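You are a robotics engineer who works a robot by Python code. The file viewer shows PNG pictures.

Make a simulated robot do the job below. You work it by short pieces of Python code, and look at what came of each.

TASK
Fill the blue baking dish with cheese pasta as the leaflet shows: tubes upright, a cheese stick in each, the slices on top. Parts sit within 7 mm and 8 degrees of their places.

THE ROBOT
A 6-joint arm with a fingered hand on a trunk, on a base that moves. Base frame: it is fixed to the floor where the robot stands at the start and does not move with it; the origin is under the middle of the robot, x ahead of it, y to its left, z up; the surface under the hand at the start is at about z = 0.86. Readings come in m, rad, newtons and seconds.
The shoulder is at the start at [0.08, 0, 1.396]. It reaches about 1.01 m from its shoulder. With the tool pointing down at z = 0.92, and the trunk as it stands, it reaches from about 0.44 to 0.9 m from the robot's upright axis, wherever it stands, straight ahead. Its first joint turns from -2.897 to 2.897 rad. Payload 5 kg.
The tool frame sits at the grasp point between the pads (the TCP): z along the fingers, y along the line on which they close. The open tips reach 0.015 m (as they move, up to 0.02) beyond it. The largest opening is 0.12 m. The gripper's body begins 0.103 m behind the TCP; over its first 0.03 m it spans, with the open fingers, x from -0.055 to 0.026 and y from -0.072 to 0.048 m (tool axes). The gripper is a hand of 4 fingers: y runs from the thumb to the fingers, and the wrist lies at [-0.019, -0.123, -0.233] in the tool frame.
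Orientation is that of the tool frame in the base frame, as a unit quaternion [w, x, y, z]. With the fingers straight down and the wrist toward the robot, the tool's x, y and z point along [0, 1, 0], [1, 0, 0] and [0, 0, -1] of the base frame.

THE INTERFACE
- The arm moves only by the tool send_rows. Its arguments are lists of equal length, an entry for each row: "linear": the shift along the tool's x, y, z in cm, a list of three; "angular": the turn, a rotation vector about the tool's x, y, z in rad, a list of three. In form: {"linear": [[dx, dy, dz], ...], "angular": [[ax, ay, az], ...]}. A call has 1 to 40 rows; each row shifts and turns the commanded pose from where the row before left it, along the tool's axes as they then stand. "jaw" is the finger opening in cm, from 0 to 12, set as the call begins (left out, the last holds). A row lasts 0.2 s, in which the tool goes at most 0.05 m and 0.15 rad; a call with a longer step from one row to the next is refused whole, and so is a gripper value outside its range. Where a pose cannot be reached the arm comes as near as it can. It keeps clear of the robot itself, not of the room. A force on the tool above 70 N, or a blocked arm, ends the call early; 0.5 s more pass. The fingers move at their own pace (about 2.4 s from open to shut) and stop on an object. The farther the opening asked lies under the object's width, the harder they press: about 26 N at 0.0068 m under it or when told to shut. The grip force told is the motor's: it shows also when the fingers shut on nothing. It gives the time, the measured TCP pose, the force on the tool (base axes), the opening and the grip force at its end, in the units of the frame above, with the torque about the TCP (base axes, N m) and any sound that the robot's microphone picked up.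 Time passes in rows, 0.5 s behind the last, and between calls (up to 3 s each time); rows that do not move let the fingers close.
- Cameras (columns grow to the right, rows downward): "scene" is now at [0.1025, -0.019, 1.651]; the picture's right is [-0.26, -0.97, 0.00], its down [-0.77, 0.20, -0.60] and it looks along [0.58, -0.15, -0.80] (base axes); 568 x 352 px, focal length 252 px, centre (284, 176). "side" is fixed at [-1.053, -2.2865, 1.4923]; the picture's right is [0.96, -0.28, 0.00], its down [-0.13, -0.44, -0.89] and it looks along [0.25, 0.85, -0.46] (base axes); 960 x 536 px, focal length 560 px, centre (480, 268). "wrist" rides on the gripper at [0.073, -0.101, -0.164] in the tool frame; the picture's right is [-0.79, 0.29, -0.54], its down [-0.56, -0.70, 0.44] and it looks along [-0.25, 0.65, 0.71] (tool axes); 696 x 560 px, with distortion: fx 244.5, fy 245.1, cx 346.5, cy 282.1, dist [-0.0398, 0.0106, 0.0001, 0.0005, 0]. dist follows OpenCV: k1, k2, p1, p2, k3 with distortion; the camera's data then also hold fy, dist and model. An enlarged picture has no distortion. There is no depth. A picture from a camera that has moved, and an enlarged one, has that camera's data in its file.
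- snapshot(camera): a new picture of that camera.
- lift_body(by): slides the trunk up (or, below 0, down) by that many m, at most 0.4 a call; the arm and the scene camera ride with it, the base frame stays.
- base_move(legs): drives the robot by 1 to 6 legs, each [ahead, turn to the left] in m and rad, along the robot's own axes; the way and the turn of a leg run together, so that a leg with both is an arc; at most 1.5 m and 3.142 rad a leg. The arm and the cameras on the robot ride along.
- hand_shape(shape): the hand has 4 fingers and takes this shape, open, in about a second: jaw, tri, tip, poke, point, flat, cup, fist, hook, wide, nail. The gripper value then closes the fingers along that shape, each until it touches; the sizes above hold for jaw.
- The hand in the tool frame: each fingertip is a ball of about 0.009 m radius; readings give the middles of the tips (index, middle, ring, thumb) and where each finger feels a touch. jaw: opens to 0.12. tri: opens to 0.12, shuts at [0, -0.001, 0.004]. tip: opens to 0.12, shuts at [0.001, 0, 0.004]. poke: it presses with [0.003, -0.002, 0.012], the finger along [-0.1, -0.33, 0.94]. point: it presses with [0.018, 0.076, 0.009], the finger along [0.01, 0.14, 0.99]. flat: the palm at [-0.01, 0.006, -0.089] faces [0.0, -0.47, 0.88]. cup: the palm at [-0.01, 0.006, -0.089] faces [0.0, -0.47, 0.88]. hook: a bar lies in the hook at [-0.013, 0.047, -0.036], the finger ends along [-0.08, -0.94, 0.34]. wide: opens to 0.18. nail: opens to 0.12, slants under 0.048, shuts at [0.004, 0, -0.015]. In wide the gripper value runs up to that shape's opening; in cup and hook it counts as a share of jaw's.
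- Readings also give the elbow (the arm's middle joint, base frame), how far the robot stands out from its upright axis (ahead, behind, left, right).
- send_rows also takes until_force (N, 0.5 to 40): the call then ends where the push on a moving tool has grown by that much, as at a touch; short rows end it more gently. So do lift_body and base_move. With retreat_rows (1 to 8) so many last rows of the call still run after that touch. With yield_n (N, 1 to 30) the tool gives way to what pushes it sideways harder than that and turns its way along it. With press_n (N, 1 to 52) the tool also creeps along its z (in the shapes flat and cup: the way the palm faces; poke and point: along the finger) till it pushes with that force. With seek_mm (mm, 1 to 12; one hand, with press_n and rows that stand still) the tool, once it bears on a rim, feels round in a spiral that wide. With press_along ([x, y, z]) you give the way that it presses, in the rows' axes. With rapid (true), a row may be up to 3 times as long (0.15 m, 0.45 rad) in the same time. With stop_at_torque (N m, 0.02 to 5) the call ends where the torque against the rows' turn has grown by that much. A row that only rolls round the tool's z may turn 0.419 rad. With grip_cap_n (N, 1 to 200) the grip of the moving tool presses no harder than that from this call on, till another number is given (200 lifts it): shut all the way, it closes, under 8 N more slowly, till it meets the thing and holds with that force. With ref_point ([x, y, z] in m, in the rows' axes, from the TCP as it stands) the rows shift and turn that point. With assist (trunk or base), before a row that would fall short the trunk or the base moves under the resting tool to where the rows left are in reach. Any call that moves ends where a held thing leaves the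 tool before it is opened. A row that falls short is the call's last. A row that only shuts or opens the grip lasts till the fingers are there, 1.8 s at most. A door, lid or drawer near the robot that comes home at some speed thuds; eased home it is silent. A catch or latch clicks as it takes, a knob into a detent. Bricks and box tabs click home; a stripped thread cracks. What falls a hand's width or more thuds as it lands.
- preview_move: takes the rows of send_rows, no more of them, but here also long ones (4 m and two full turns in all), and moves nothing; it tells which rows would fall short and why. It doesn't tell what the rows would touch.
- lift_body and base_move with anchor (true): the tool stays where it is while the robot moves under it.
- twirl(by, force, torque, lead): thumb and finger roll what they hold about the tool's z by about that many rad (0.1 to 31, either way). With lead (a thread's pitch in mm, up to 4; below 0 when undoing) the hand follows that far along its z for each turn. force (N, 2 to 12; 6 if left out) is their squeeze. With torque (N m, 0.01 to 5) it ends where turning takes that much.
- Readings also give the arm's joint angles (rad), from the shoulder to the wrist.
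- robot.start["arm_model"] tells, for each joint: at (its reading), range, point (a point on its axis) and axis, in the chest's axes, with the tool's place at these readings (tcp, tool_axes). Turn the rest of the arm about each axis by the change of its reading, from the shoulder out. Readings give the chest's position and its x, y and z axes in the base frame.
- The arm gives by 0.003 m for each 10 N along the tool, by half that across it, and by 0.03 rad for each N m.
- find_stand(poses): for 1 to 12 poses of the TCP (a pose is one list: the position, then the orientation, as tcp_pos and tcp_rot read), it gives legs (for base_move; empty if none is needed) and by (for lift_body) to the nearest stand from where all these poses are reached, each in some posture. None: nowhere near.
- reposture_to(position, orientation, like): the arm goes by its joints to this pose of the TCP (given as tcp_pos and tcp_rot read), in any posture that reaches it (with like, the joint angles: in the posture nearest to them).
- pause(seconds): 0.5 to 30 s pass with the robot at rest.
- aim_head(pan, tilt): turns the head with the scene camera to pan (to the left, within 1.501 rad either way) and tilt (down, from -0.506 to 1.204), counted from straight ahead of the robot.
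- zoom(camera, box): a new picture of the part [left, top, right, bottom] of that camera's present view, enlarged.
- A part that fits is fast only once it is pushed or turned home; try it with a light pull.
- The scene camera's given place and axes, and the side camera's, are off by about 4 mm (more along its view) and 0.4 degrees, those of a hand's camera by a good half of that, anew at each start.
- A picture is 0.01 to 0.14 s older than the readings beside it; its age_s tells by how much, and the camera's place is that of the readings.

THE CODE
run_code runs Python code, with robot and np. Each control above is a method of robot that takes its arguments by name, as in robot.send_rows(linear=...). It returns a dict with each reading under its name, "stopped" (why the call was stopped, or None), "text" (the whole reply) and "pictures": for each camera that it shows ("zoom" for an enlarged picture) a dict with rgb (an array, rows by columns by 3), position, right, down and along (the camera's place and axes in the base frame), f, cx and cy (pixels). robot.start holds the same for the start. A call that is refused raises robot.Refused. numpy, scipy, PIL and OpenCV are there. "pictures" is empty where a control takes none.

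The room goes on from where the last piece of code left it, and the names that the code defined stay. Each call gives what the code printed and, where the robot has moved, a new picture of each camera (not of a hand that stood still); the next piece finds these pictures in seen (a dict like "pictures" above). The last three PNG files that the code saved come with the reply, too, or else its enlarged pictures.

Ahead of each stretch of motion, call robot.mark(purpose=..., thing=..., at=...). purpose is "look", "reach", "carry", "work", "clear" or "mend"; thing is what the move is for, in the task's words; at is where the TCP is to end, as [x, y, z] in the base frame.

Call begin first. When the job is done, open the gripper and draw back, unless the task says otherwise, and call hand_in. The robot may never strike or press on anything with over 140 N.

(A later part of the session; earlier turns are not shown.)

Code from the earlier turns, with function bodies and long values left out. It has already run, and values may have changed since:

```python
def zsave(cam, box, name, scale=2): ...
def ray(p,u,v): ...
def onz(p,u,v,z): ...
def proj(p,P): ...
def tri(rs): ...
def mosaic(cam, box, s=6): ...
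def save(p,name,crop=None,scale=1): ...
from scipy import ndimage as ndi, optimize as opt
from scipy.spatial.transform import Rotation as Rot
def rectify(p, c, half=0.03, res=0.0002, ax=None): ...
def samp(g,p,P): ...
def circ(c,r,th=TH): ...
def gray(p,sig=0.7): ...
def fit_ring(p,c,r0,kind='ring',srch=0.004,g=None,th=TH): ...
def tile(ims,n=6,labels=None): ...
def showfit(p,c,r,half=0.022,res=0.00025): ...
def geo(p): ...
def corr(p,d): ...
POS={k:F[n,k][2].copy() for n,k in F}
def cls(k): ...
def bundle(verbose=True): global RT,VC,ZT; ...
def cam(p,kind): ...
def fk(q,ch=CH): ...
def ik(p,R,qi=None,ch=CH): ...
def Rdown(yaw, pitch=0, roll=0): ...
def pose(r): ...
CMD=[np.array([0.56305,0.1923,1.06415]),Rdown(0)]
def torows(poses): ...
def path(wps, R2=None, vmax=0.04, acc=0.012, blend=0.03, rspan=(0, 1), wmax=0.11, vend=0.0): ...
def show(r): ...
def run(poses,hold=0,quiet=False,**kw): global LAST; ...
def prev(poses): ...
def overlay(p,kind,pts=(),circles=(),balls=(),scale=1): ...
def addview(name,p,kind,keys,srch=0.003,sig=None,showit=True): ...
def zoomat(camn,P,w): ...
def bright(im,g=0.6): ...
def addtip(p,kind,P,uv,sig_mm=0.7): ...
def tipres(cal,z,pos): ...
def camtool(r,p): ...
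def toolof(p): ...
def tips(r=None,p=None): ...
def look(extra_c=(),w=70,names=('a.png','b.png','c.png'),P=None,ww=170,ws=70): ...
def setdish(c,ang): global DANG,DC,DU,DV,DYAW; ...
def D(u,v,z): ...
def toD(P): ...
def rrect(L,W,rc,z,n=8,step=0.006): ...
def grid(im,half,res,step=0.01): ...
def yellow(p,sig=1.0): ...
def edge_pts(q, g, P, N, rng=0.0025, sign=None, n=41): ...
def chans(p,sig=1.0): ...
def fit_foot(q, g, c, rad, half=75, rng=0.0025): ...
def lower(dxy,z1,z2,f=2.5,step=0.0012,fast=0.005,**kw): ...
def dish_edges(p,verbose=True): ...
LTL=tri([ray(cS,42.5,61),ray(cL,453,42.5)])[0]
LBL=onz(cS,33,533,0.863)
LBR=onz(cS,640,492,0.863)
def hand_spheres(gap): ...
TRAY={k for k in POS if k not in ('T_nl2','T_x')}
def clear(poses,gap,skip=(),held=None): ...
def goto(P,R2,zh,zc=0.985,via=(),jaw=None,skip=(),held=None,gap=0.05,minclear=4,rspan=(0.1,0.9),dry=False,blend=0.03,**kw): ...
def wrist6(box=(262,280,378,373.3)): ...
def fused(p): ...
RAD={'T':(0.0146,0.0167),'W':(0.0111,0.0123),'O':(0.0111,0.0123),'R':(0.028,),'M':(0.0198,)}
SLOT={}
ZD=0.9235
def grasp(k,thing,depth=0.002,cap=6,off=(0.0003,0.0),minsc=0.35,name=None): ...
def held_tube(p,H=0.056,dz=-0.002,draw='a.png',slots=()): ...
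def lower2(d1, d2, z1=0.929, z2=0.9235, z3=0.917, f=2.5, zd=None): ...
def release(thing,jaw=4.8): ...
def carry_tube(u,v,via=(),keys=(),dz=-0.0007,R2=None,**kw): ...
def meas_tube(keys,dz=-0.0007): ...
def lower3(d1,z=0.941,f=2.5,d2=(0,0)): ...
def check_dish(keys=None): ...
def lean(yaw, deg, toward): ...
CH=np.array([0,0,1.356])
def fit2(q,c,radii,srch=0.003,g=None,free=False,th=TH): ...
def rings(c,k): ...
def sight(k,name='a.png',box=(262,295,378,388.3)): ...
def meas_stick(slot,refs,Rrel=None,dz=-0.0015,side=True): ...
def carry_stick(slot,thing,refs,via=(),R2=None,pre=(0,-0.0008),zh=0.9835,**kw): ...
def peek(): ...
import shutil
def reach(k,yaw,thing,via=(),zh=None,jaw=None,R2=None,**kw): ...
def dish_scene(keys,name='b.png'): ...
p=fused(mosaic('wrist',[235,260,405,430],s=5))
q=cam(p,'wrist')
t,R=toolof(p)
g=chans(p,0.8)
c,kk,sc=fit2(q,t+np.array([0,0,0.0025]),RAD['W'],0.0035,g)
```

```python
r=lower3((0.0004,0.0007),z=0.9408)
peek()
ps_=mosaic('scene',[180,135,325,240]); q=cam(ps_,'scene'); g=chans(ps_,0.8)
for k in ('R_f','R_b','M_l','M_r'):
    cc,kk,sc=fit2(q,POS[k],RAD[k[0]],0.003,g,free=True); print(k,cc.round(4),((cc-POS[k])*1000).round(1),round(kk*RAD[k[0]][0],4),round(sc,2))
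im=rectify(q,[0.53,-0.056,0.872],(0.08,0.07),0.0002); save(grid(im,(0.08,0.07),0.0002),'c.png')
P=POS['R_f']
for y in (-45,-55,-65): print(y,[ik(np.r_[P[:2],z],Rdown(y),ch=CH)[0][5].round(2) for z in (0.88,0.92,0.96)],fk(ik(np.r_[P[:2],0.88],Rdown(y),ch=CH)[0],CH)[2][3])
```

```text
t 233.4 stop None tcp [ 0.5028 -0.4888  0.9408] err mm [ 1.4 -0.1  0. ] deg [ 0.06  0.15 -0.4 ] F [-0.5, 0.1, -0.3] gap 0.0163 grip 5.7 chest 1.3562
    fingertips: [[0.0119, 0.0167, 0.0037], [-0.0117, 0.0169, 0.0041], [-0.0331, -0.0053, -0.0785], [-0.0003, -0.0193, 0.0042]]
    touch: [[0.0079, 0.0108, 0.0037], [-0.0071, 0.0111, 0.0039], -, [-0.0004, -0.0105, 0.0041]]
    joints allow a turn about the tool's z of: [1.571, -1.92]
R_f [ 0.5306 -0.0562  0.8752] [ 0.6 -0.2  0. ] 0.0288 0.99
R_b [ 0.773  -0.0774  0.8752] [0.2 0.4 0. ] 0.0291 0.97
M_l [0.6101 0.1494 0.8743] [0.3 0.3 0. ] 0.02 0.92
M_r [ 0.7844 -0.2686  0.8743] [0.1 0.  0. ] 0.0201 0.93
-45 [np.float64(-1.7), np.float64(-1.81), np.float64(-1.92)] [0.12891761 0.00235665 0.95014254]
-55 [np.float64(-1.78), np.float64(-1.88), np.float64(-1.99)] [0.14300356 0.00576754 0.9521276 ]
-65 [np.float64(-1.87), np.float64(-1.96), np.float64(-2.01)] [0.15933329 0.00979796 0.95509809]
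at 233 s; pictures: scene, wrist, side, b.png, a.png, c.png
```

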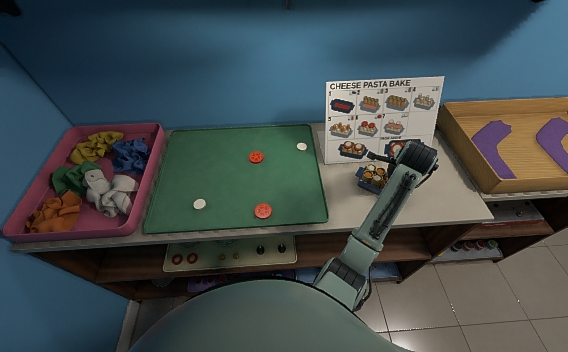

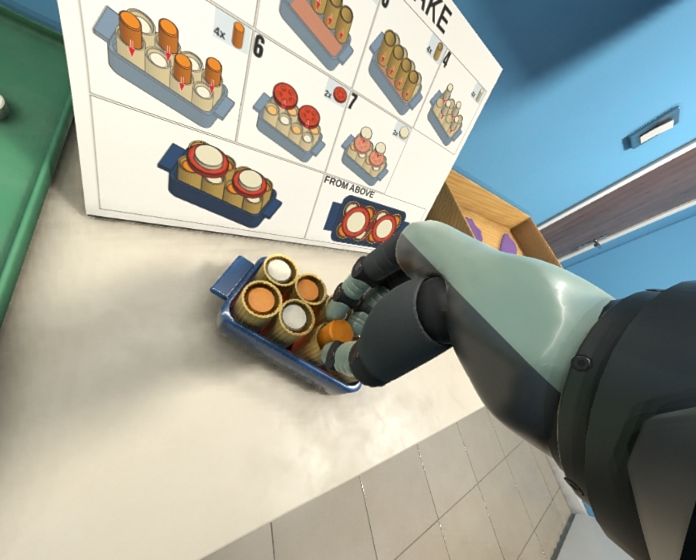

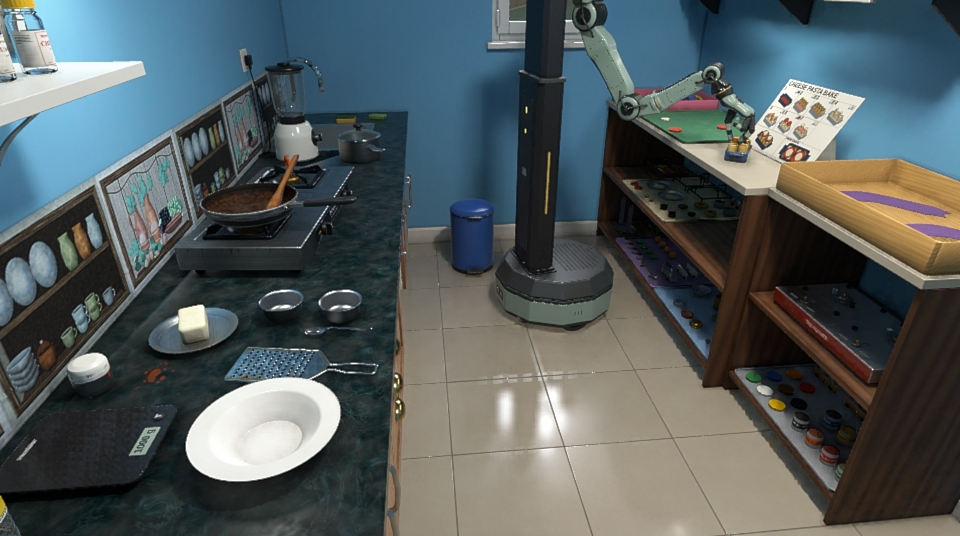

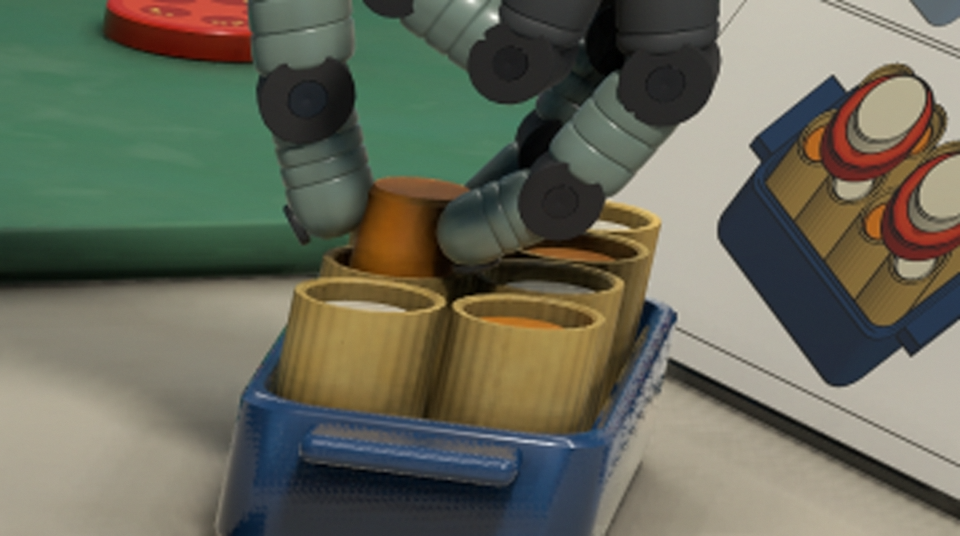

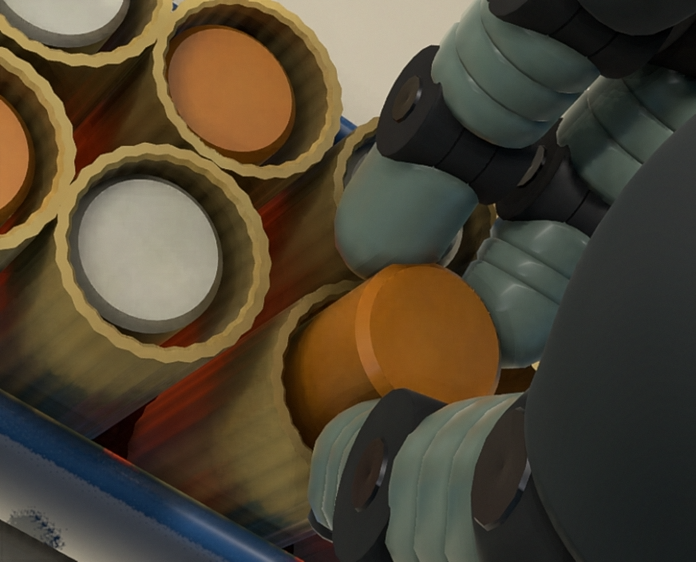

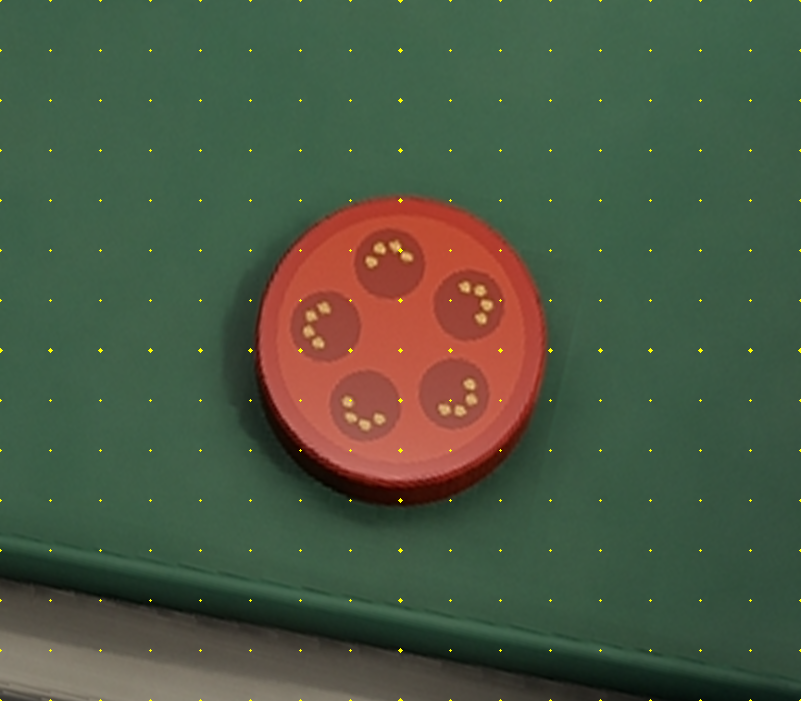

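```python
pl=mosaic('wrist',[215,60,410,260],s=6); q=cam(pl,'wrist')
e1=(LBR-LBL)/np.linalg.norm(LBR-LBL); e2=(LBL-LTL)/np.linalg.norm(LBL-LTL); e2=e2-e1*(e1@e2); e2/=np.linalg.norm(e2)
c6=LBL+e1*0.158-e2*0.135
im6=rectify(q,c6,(0.055,0.05),0.0001,(e1,e2)); save(im6,'a.png')
cA=LBL+e1*0.31-e2*0.05
save(rectify(q,cA,(0.09,0.045),0.00015,(e1,e2)),'b.png')
ims=[]
qs=cam(ps_,'scene')
for k in ('R_f','R_b'): ims.append(rectify(qs,POS[k],0.035,0.00015,(np.array([1.,0,0]),np.array([0,-1.,0]))))
save(tile(ims,2),'c.png')
```

```text
at 233 s; pictures: a.png, b.png, c.png
```

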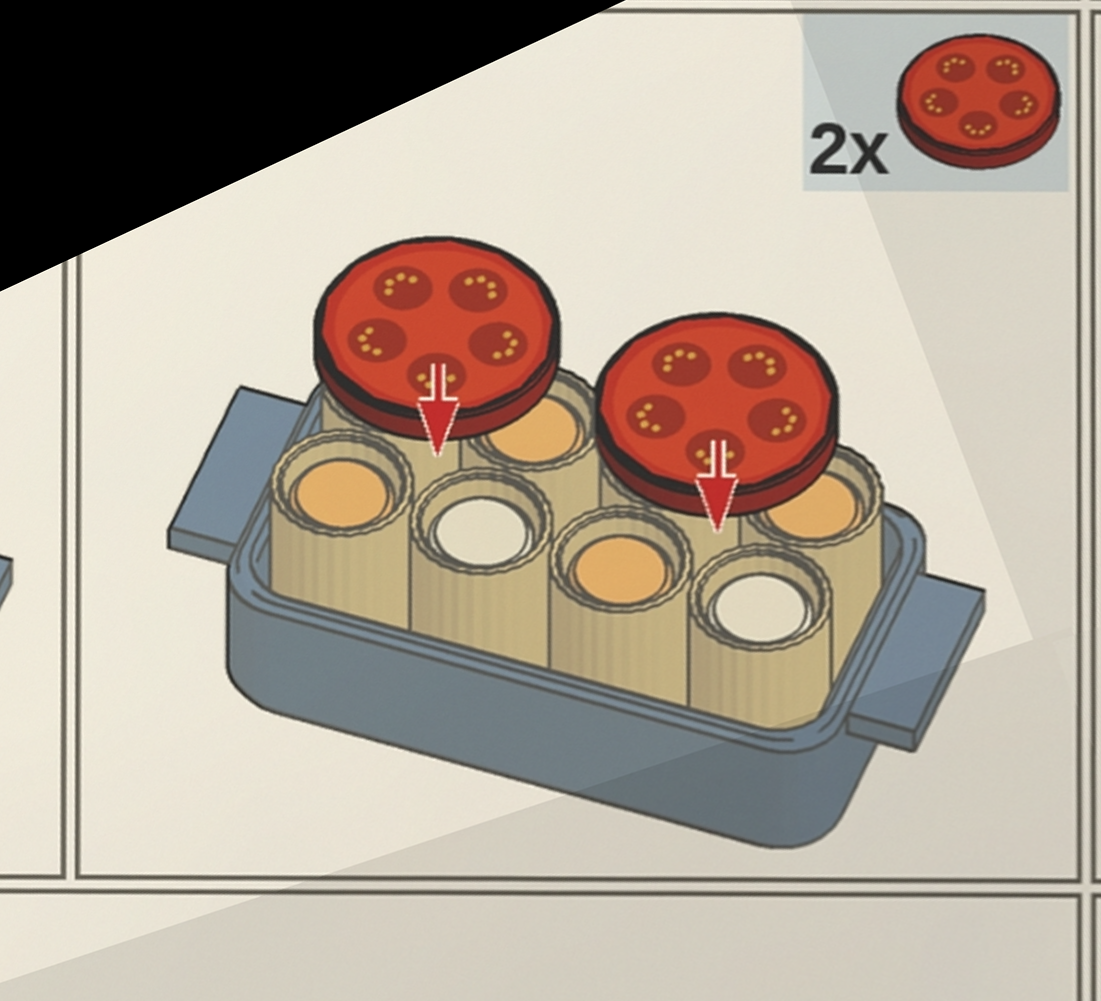

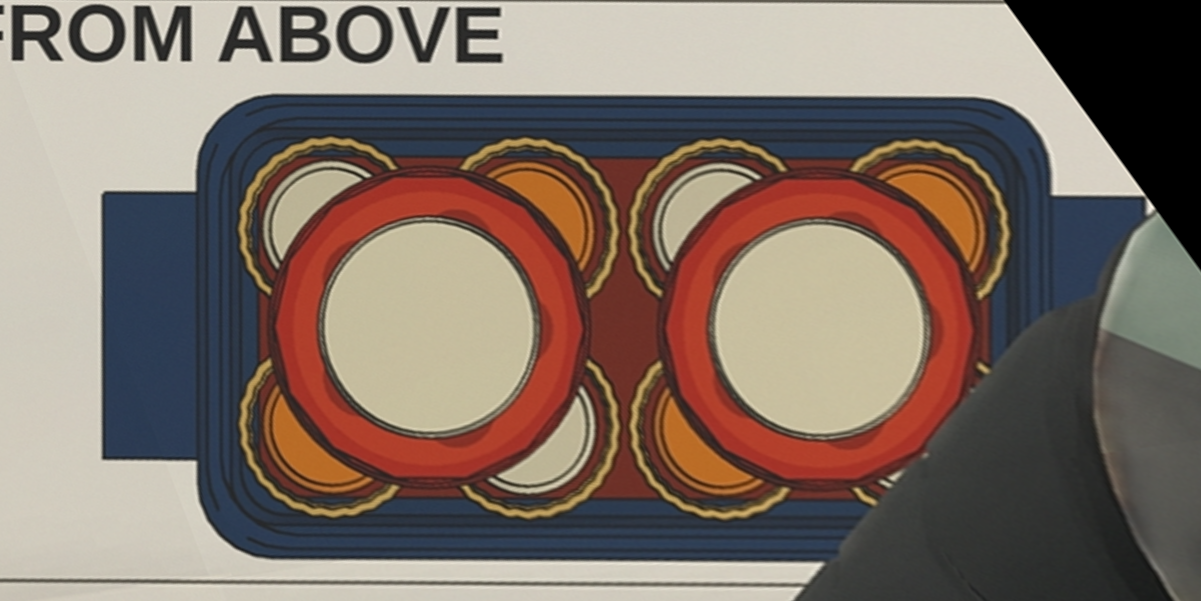

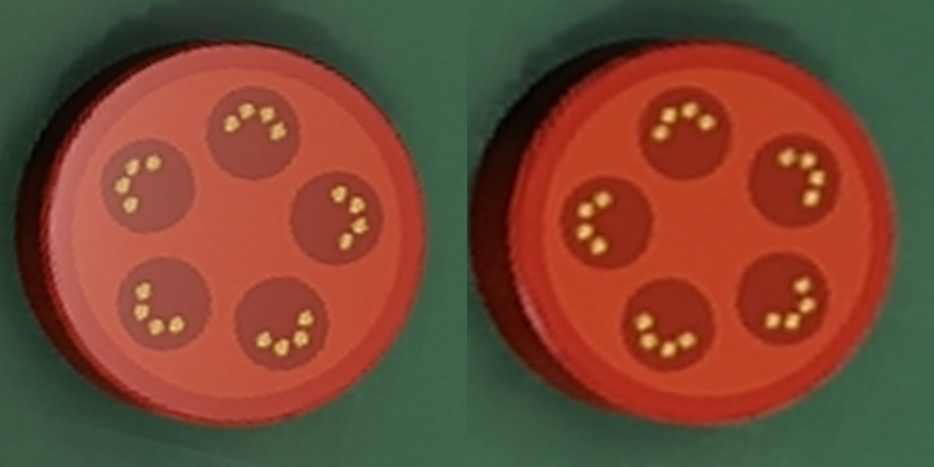

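```python
RAD['R']=((0.029,-0.0012),); RAD['M']=((0.0189,0),(0.02,-0.001))
POS['R_f'][:2]=[0.5305,-0.0562]
r=release('orange cheese stick',jaw=3.8)
P=POS['R_f']; robot.mark(purpose='reach',thing='tomato slice',at=[P[0],P[1],0.881])
r=goto(P-[0.0025,0,0],Rdown(-50),0.899,zc=0.958,skip=('R_f',),jaw=7.0,gap=0.07,minclear=12); show(r)
check_dish()
res=sight('R_f','c.png',box=(250,280,390,392.6))
zd=zoomat('side',P+[0,0,0.015],60); save(overlay(zd,'side',balls=tips(),circles=[(P,0.029),(P-[0,0,0.0094],0.029)]),'a.png')
```

```text
14 rows; clearance {'leaflet': 113, 'R_b': 163, 'M_l': 175}
t 238.1 stop None tcp [ 0.5325 -0.0552  0.8977] err mm [ 4.5  1.  -1.3] deg [ 0.11  0.04 -0.23] F [0.9, -0.2, 0.4] gap 0.068 grip 0.1 chest 1.3562
    fingertips: [[0.0099, 0.0438, 0.0053], [-0.0114, 0.0435, 0.0056], [-0.0332, -0.0078, -0.0659], [-0.0003, -0.0453, 0.004]]
    joints allow a turn about the tool's z of: [0.349, -1.92]
B1 [-53.1  17.3] 1.31; B2 [-19.8  18.4] 1.18; B3 [15.5 16.7] 1.28; B4 [52.4 16.8] 1.28; F1 [-52.7 -18.2] 1.7; F2 [-19.4 -15.5] 1.58; F3 [ 18.2 -16.9] 1.69; F4 [ 54.3 -18.4] 1.58; 
R_f seen off by [0.3 0.5 0. ] score 0.87 in tool [-0.8  0.1 22.9]
at 238 s; pictures: scene, wrist, side, b.png, c.png, a.png
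```

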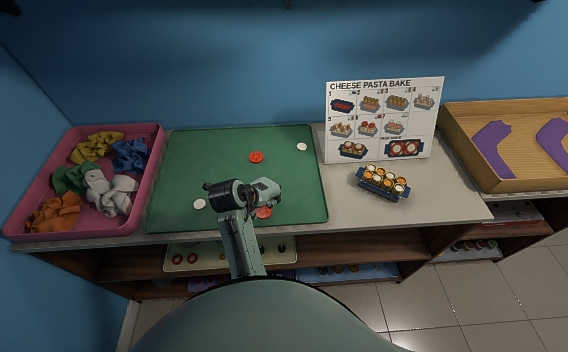

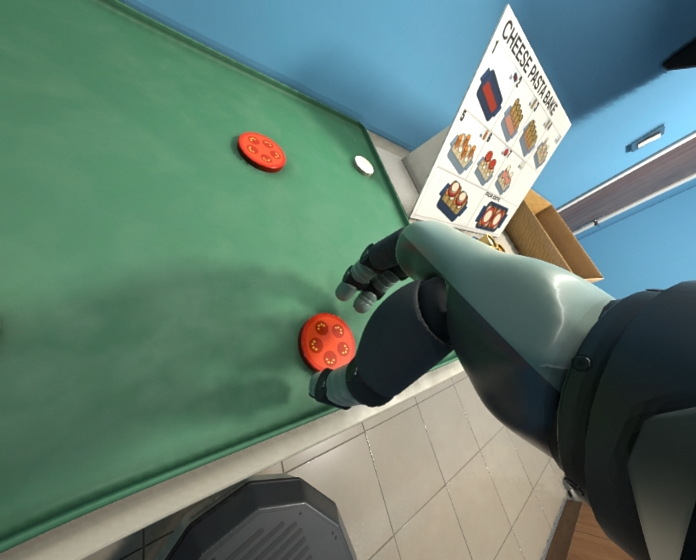

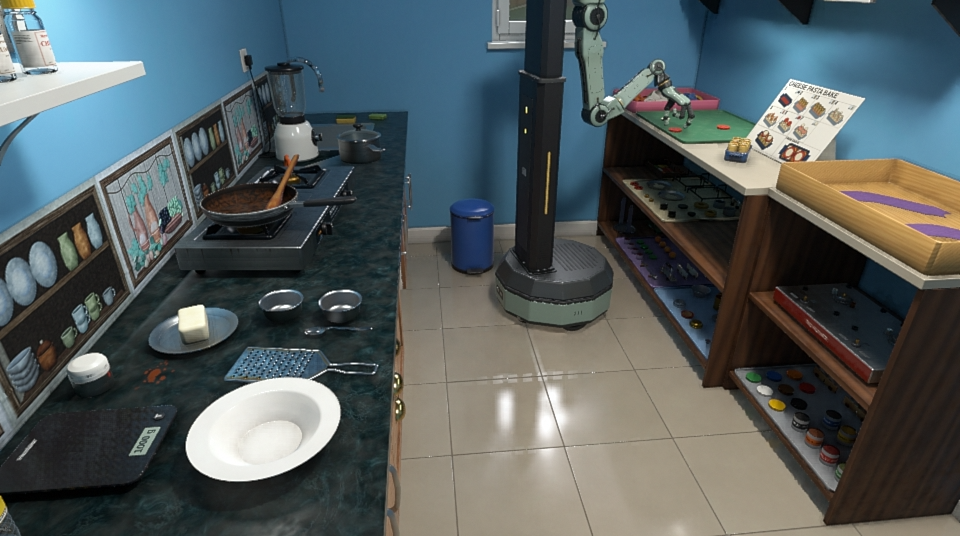

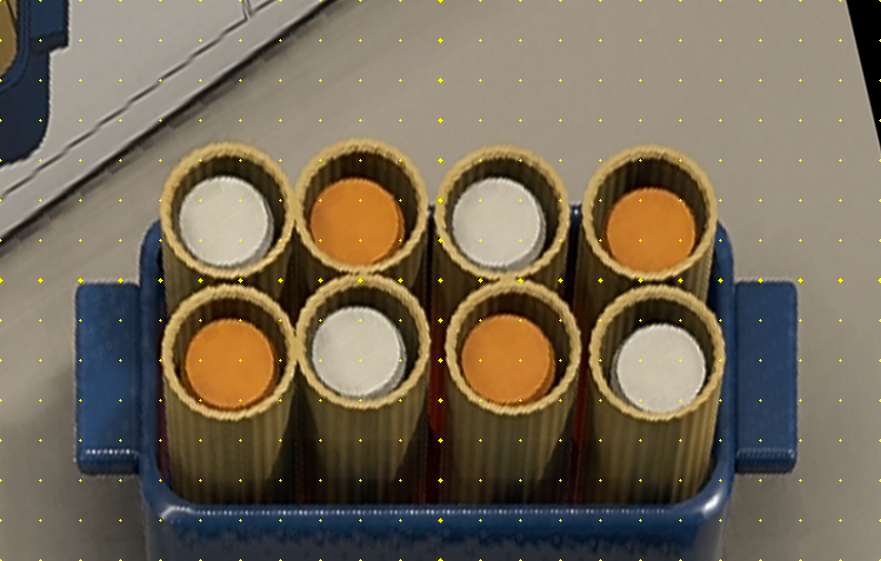

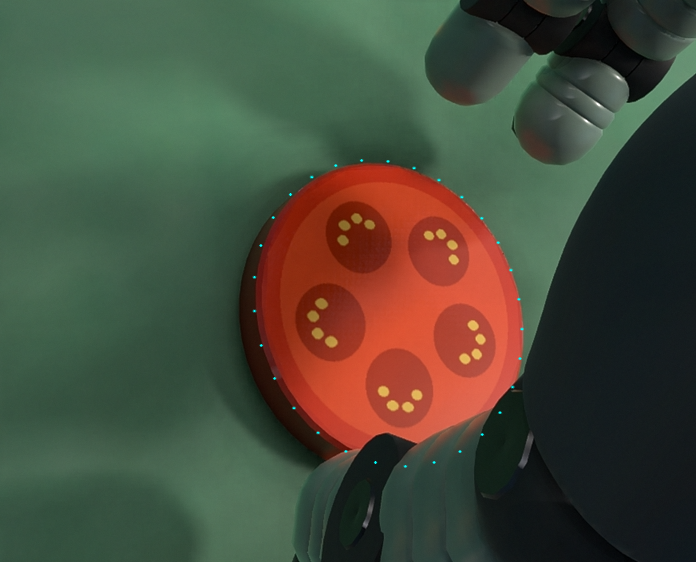

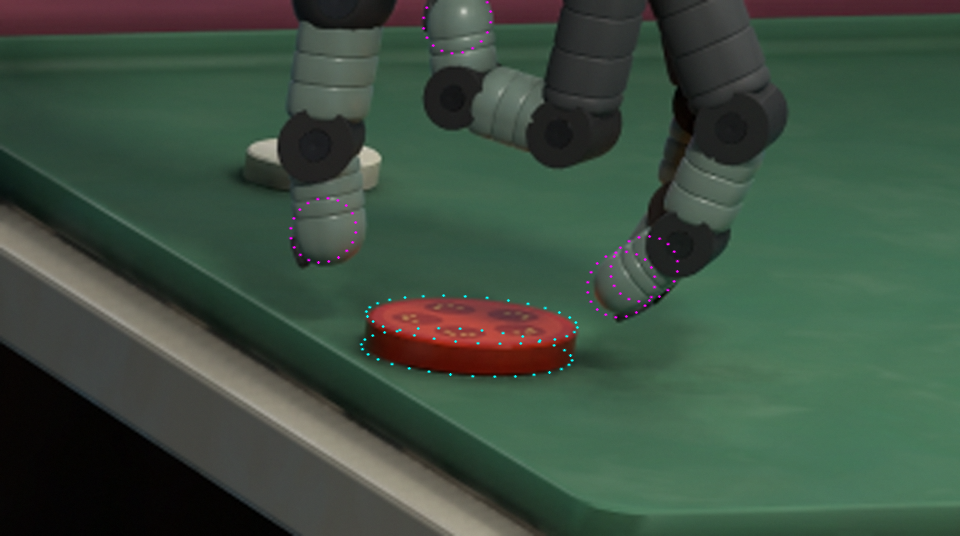

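```python
def touchdown(dxyz,z1,z2,f=2.0,step=0.001):
    p=CMD[0].copy(); R=CMD[1]; a=p+np.array([dxyz[0],dxyz[1],0]); ps=[]
    n=max(1,int(np.ceil((p[2]-z1)/0.005)))
    for i in range(1,n+1): ps.append((np.r_[p[:2]+(a-p)[:2]*min(1,i/2 if n>1 else 1),p[2]+(z1-p[2])*i/n],R))
    m=int(np.ceil((z1-z2)/step-1e-6)); ps+=[(np.r_[a[:2],z1+(z2-z1)*i/m],R) for i in range(1,m+1)]
    r=run(ps,until_force=f)
    if r['stopped']: CMD[1]=R; CMD[0]=np.r_[a[:2],CMD[0][2]+0.0005]
    return r
cc,sc,t,R=res
goal=cc-R@np.array([0,-0.0005,0])
r=touchdown(goal-t,0.885,0.877)
r=run([],hold=1,jaw=0,grip_cap_n=5)
TRAY.discard('R_f')
res2=sight('R_f','c.png',box=(260,270,400,382.6))
zd=zoomat('side',P+[0,0,0.015],60); save(overlay(zd,'side',balls=tips()),'a.png')
```

```text
t 240.8 stop stopped in row 11: the force on the tool changed by as much as was asked; the commanded pose now lies on the row's line, as far along as the tool got tcp [ 0.5317 -0.0569  0.8803] err mm [4.  0.1 3.3] deg [-0.    0.   -0.23] F [0.8, 0.0, 0.3] gap 0.0707 grip 0.1 chest 1.3561
    fingertips: [[0.0099, 0.0438, 0.0053], [-0.0109, 0.0438, 0.004], [-0.0332, -0.0078, -0.0659], [-0.0003, -0.0453, 0.004]]
    touch: [-, [-0.0165, 0.0426, 0.0163], -, -]
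    joints allow a turn about the tool's z of: [0.524, -2.094]
    stopped in row 11: the force on the tool changed by as much as was asked; the commanded pose now lies on the row's line, as far along as the tool got
STOPPED; CMD set to measured
t 241.7 stop None tcp [ 0.5319 -0.0568  0.8803] err mm [ 4.2  0.2 -0.5] deg [ 0.15 -0.07 -0.12] F [0.0, 0.3, 1.0] gap 0.0533 grip 0.0 chest 1.3562
    mean force: [-0.09, -0.19, 0.57]
    fingertips: [[0.0108, 0.0326, 0.0051], [-0.0114, 0.0343, 0.0048], [-0.0332, -0.0078, -0.0659], [0.0004, -0.0386, 0.0037]]
    touch: [[0.0093, 0.0257, 0.0071], [-0.0113, 0.0278, 0.0086], -, [0.0008, -0.0333, 0.0079]]
    joints allow a turn about the tool's z of: [0.524, -2.094]
R_f seen off by [-0.7  0.5  0. ] score 0.7 in tool [-0.3 -1.5  5. ]
at 242 s; pictures: scene, wrist, side, c.png, a.png
```

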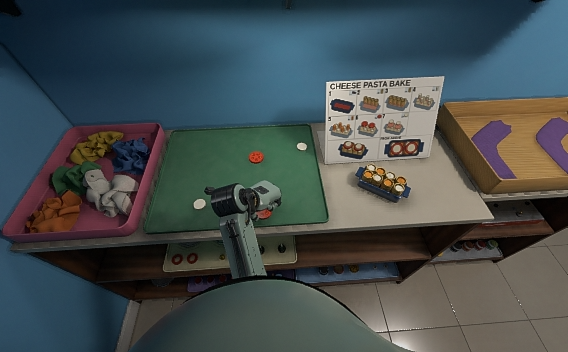

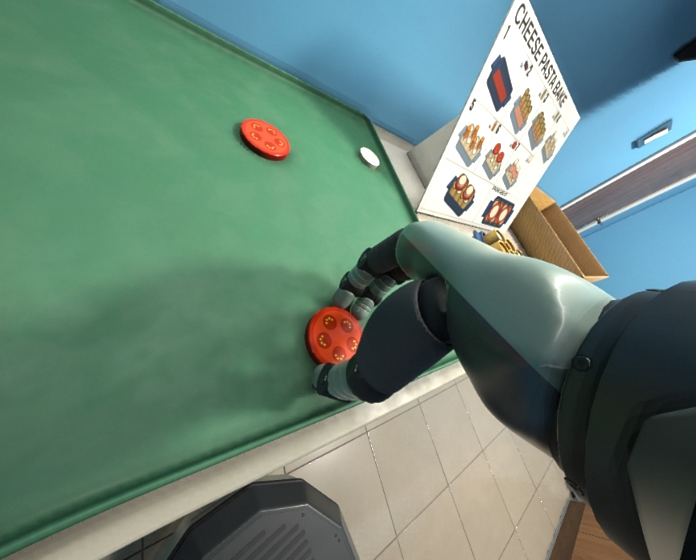

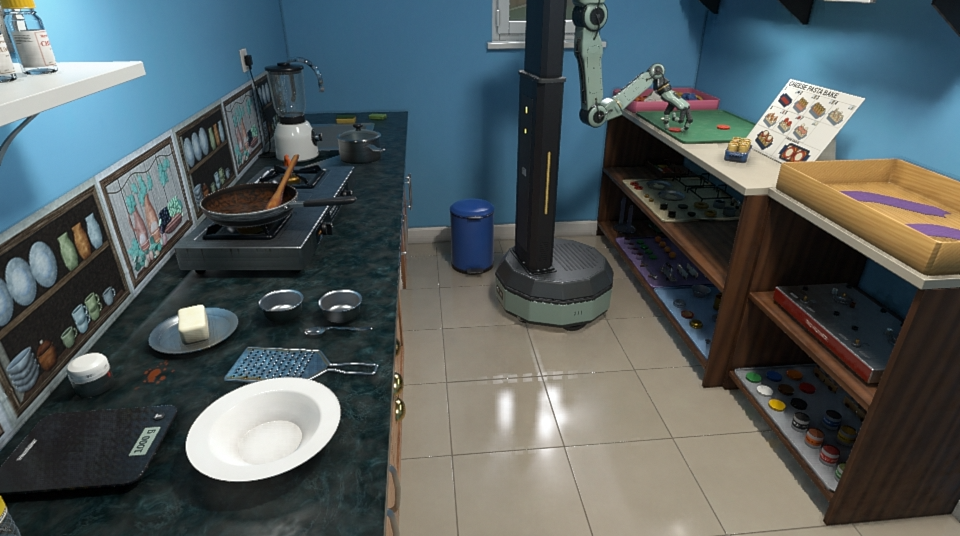

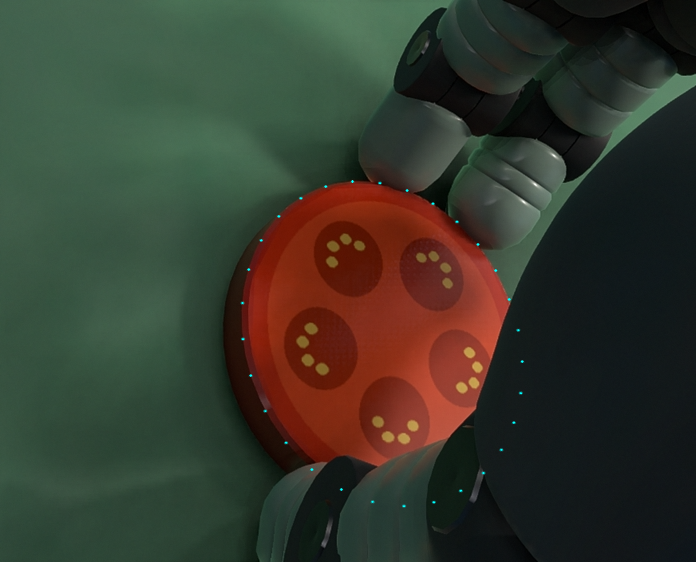

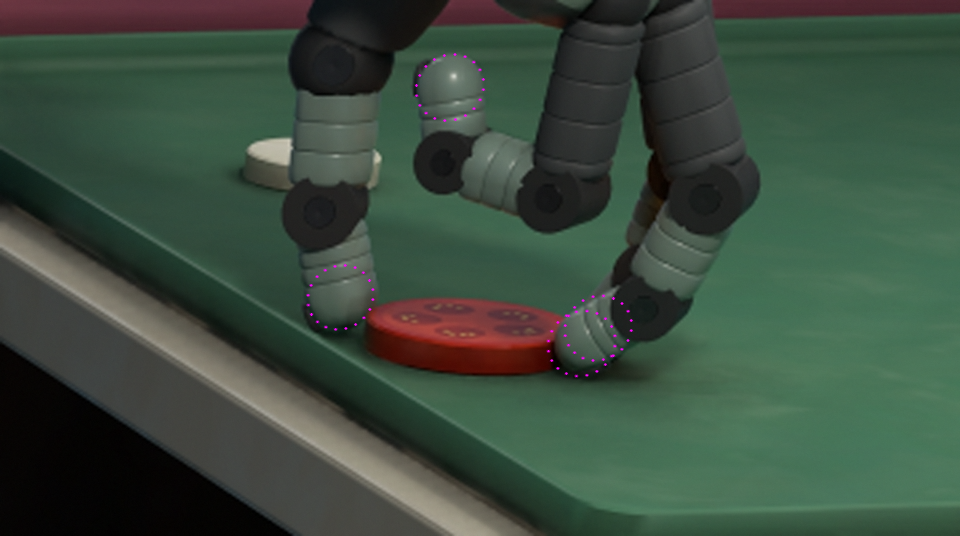

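```python
robot.mark(purpose='carry',thing='tomato slice',at=D(-0.0348,0,0.939).tolist())
p0=CMD[0].copy()
r=run([(p0+[0,0,z],CMD[1]) for z in (0,0.002,0.006,0.010)])
zd=zoomat('side',P+[0,0,0.015],60); save(overlay(zd,'side',balls=tips()),'a.png')
save(wrist6((260,270,400,382.6)),'c.png')
```

```text
t 243.0 stop None tcp [ 0.5319 -0.0567  0.8913] err mm [4.2 0.3 0.5] deg [ 0.15 -0.07 -0.23] F [0.4, -0.6, -0.4] gap 0.0407 grip 0.1 chest 1.3562
    fingertips: [[0.0103, 0.0267, 0.004], [-0.0124, 0.0294, 0.0035], [-0.033, -0.0069, -0.0742], [-0.0002, -0.0286, 0.0037]]
    joints allow a turn about the tool's z of: [0.349, -1.92]
at 244 s; pictures: scene, wrist, side, a.png, c.png
```

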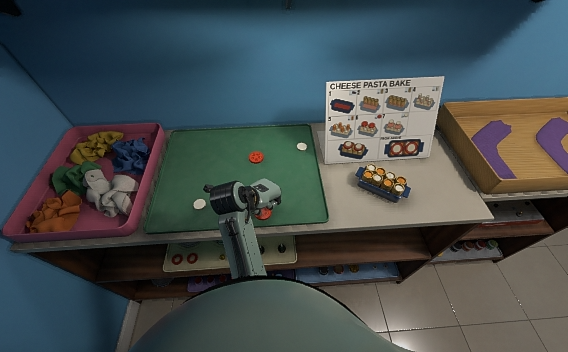

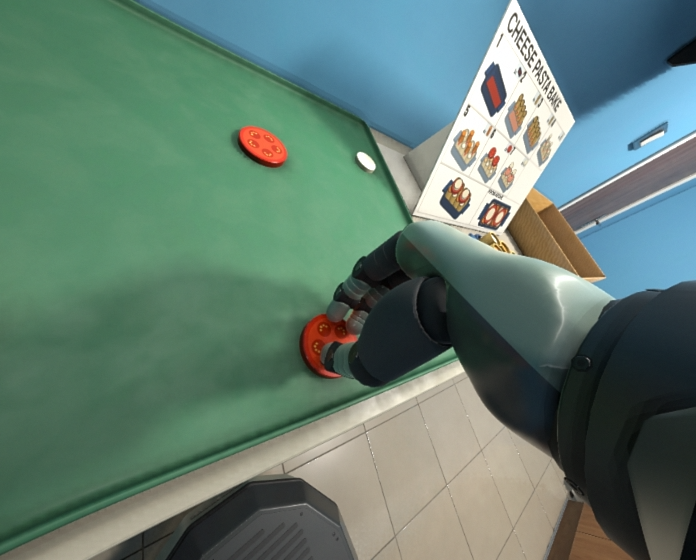

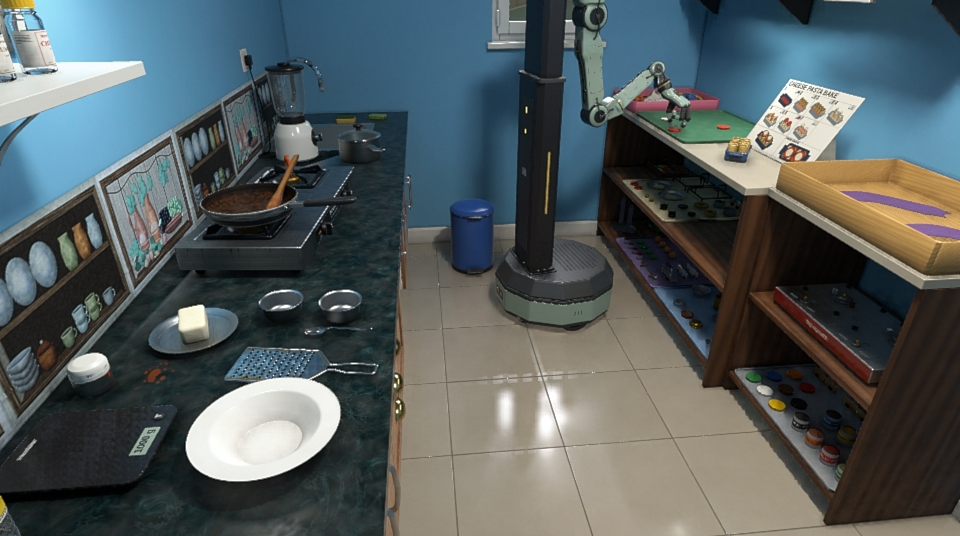

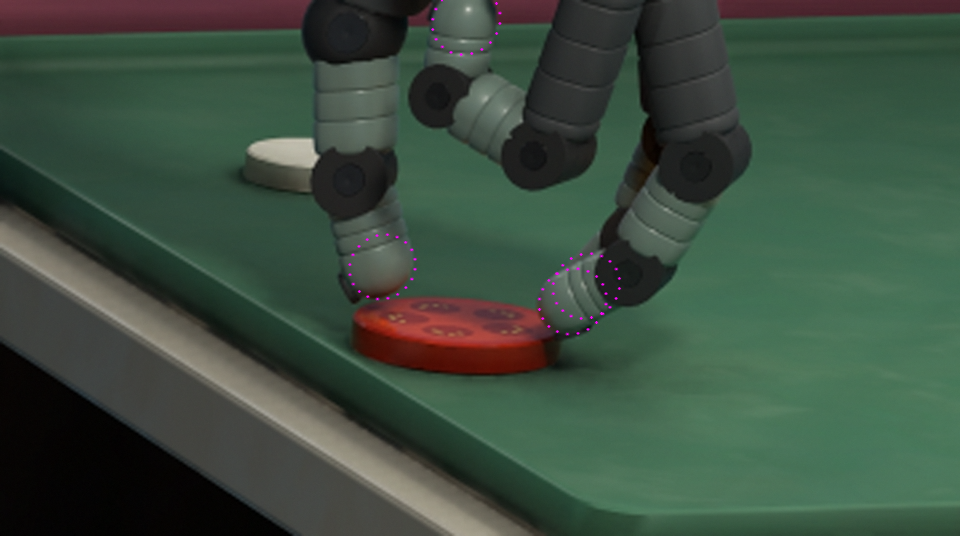

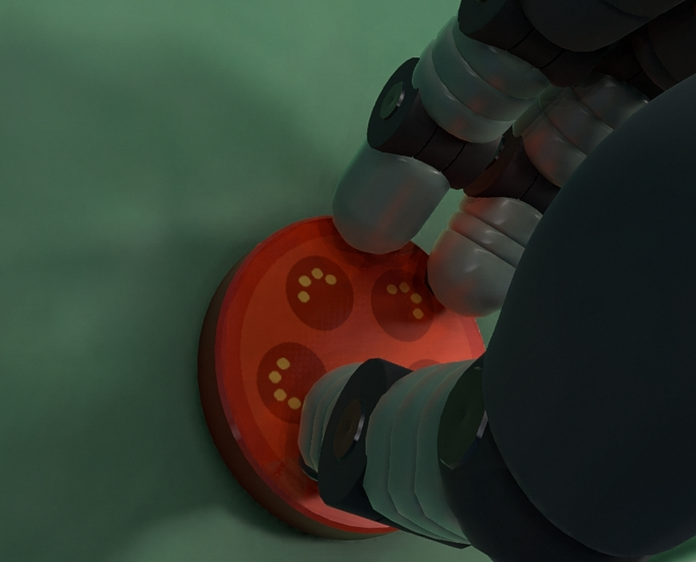

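```python
robot.mark(purpose='mend',thing='tomato slice',at=[0.528,-0.053,0.879])
p=fused(wrist6((260,270,400,382.6))); q=cam(p,'wrist'); t,R=toolof(p)
cc,kk,sc=fit2(q,POS['R_f']+R@np.array([0,-0.004,0]),RAD['R'],0.004); print(cc,sc,(R.T@(cc-t)*1000).round(1))
POS['R_f']=cc.copy()
R2=Rdown(-58,pitch=-1.5); print(R2@np.array([0,-0.04,0]))
g=CMD[0]+np.r_[(cc-t)[:2],0.002]
ps=[(CMD[0]+(g-CMD[0])*u,Rot.from_matrix(CMD[1]).as_matrix()@Rot.from_rotvec(Rot.from_matrix(CMD[1].T@R2).as_rotvec()*u).as_matrix()) for u in np.linspace(0,1,6)[1:]]
r=run(ps,hold=1,jaw=6.7)
res=sight('R_f','c.png',box=(250,280,390,392.6))
zd=zoomat('side',P+[0,0,0.015],60); save(overlay(zd,'side',balls=tips()),'a.png')
```

```text
[ 0.5277302  -0.05432885  0.87520425] 0.7212836173752927 [-0.9 -4.2 15.4]
[-0.02118951  0.0339103  -0.00104708]
t 245.7 stop None tcp [ 0.5279 -0.0544  0.8918] err mm [ 3.5 -0.1 -1. ] deg [ 0.3   0.03 -0.31] F [0.8, -0.3, -0.2] gap 0.0645 grip 0.0 chest 1.3562
    fingertips: [[0.0118, 0.0428, 0.0047], [-0.0112, 0.0423, 0.0046], [-0.0331, -0.0088, -0.0646], [0.0001, -0.0441, 0.0037]]
    joints allow a turn about the tool's z of: [0.349, -2.094]
R_f seen off by [ 0.3 -0.1  0. ] score 0.87 in tool [ 0.5 -0.1 17. ]
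at 246 s; pictures: scene, wrist, side, c.png, a.png
```

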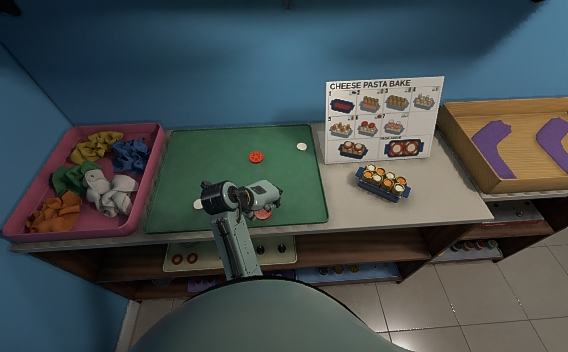

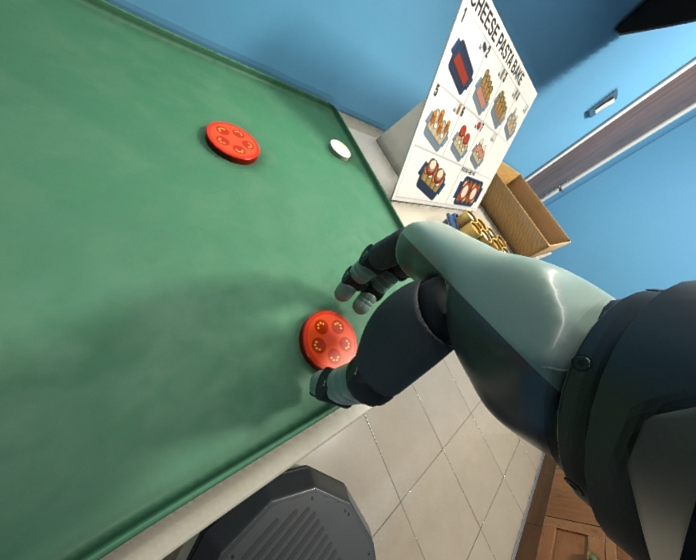

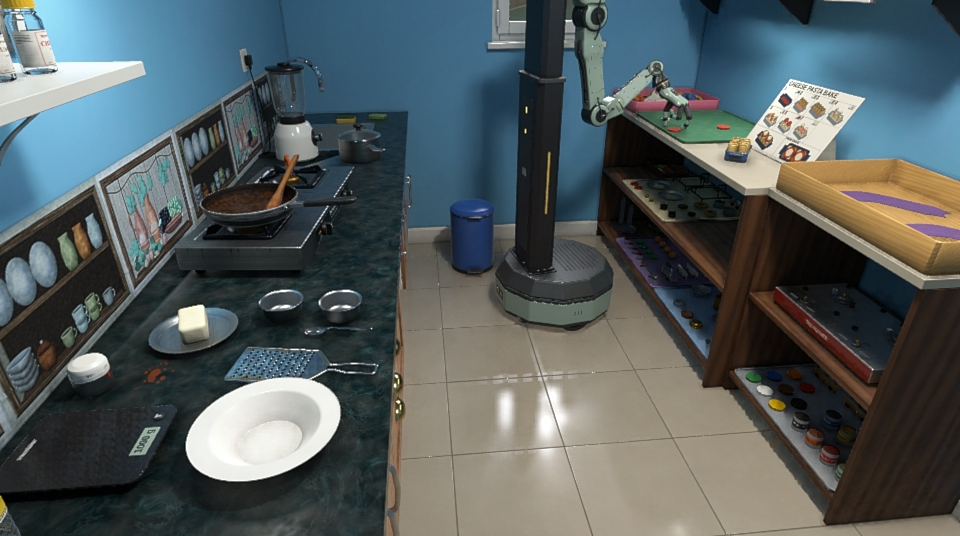

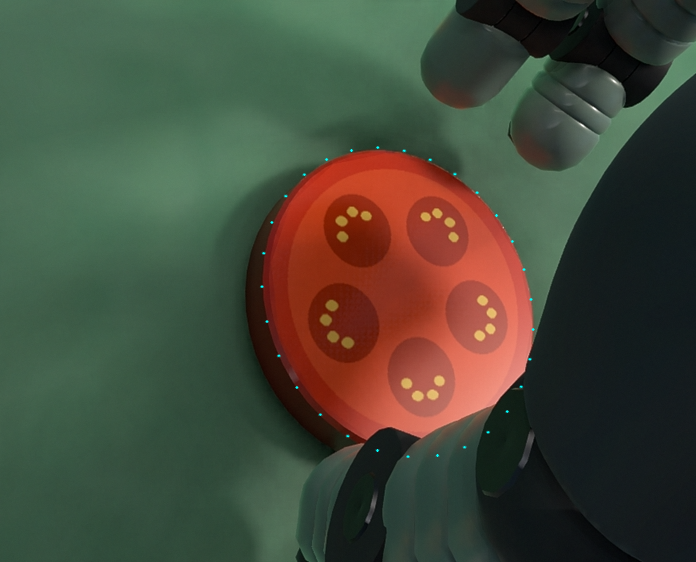

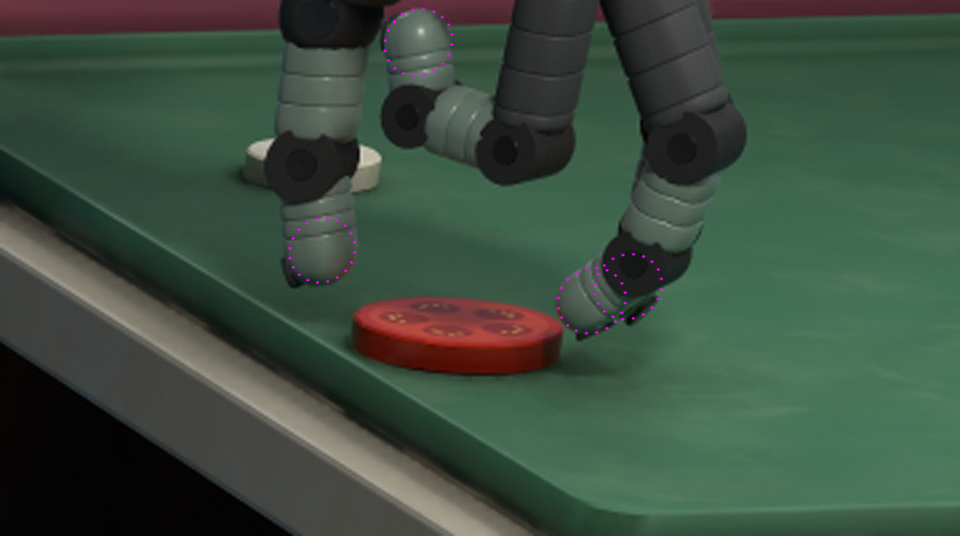

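```python
cc,sc,t,R=res
r=touchdown((0,0,0),0.884,0.876,f=3.0)
r=run([],hold=9,jaw=0,grip_cap_n=5,press_n=3)
zd=zoomat('side',P+[0,0,0.015],60); save(overlay(zd,'side',balls=tips()),'a.png')
save(wrist6((260,270,400,382.6)),'c.png')
```

```text
t 247.6 stop stopped in row 7: the force on the tool changed by as much as was asked; the commanded pose now lies on the row's line, as far along as the tool got tcp [ 0.5285 -0.0532  0.8809] err mm [4.1 1.1 4.9] deg [ 0.3   0.03 -0.31] F [0.0, 0.0, -0.4] gap 0.0658 grip 0.0 chest 1.3561
    fingertips: [[0.0118, 0.0428, 0.0047], [-0.0112, 0.0423, 0.0046], [-0.0331, -0.0088, -0.0646], [-0.0003, -0.0437, 0.0036]]
    joints allow a turn about the tool's z of: [0.349, -2.094]
    stopped in row 7: the force on the tool changed by as much as was asked; the commanded pose now lies on the row's line, as far along as the tool got
STOPPED; CMD set to measured
t 250.8 stop None tcp [ 0.5285 -0.0529  0.8809] err mm [ 4.1  1.4 -0.5] deg [ 0.3   0.03 -0.31] F [-1.1, 0.5, 2.7] gap 0.0488 grip 5.0 chest 1.356
    mean force: [-0.27, 0.5, 3.0]
    fingertips: [[0.0116, 0.0312, 0.0044], [-0.0117, 0.0322, 0.0042], [-0.0327, -0.0067, -0.0758], [-0.0004, -0.0366, 0.0034]]
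    touch: [[0.009, 0.0242, 0.0079], [-0.0096, 0.0255, 0.008], -, [-0.0003, -0.0311, 0.0085]]
    joints allow a turn about the tool's z of: [0.349, -2.094]
at 251 s; pictures: scene, wrist, side, a.png, c.png
```

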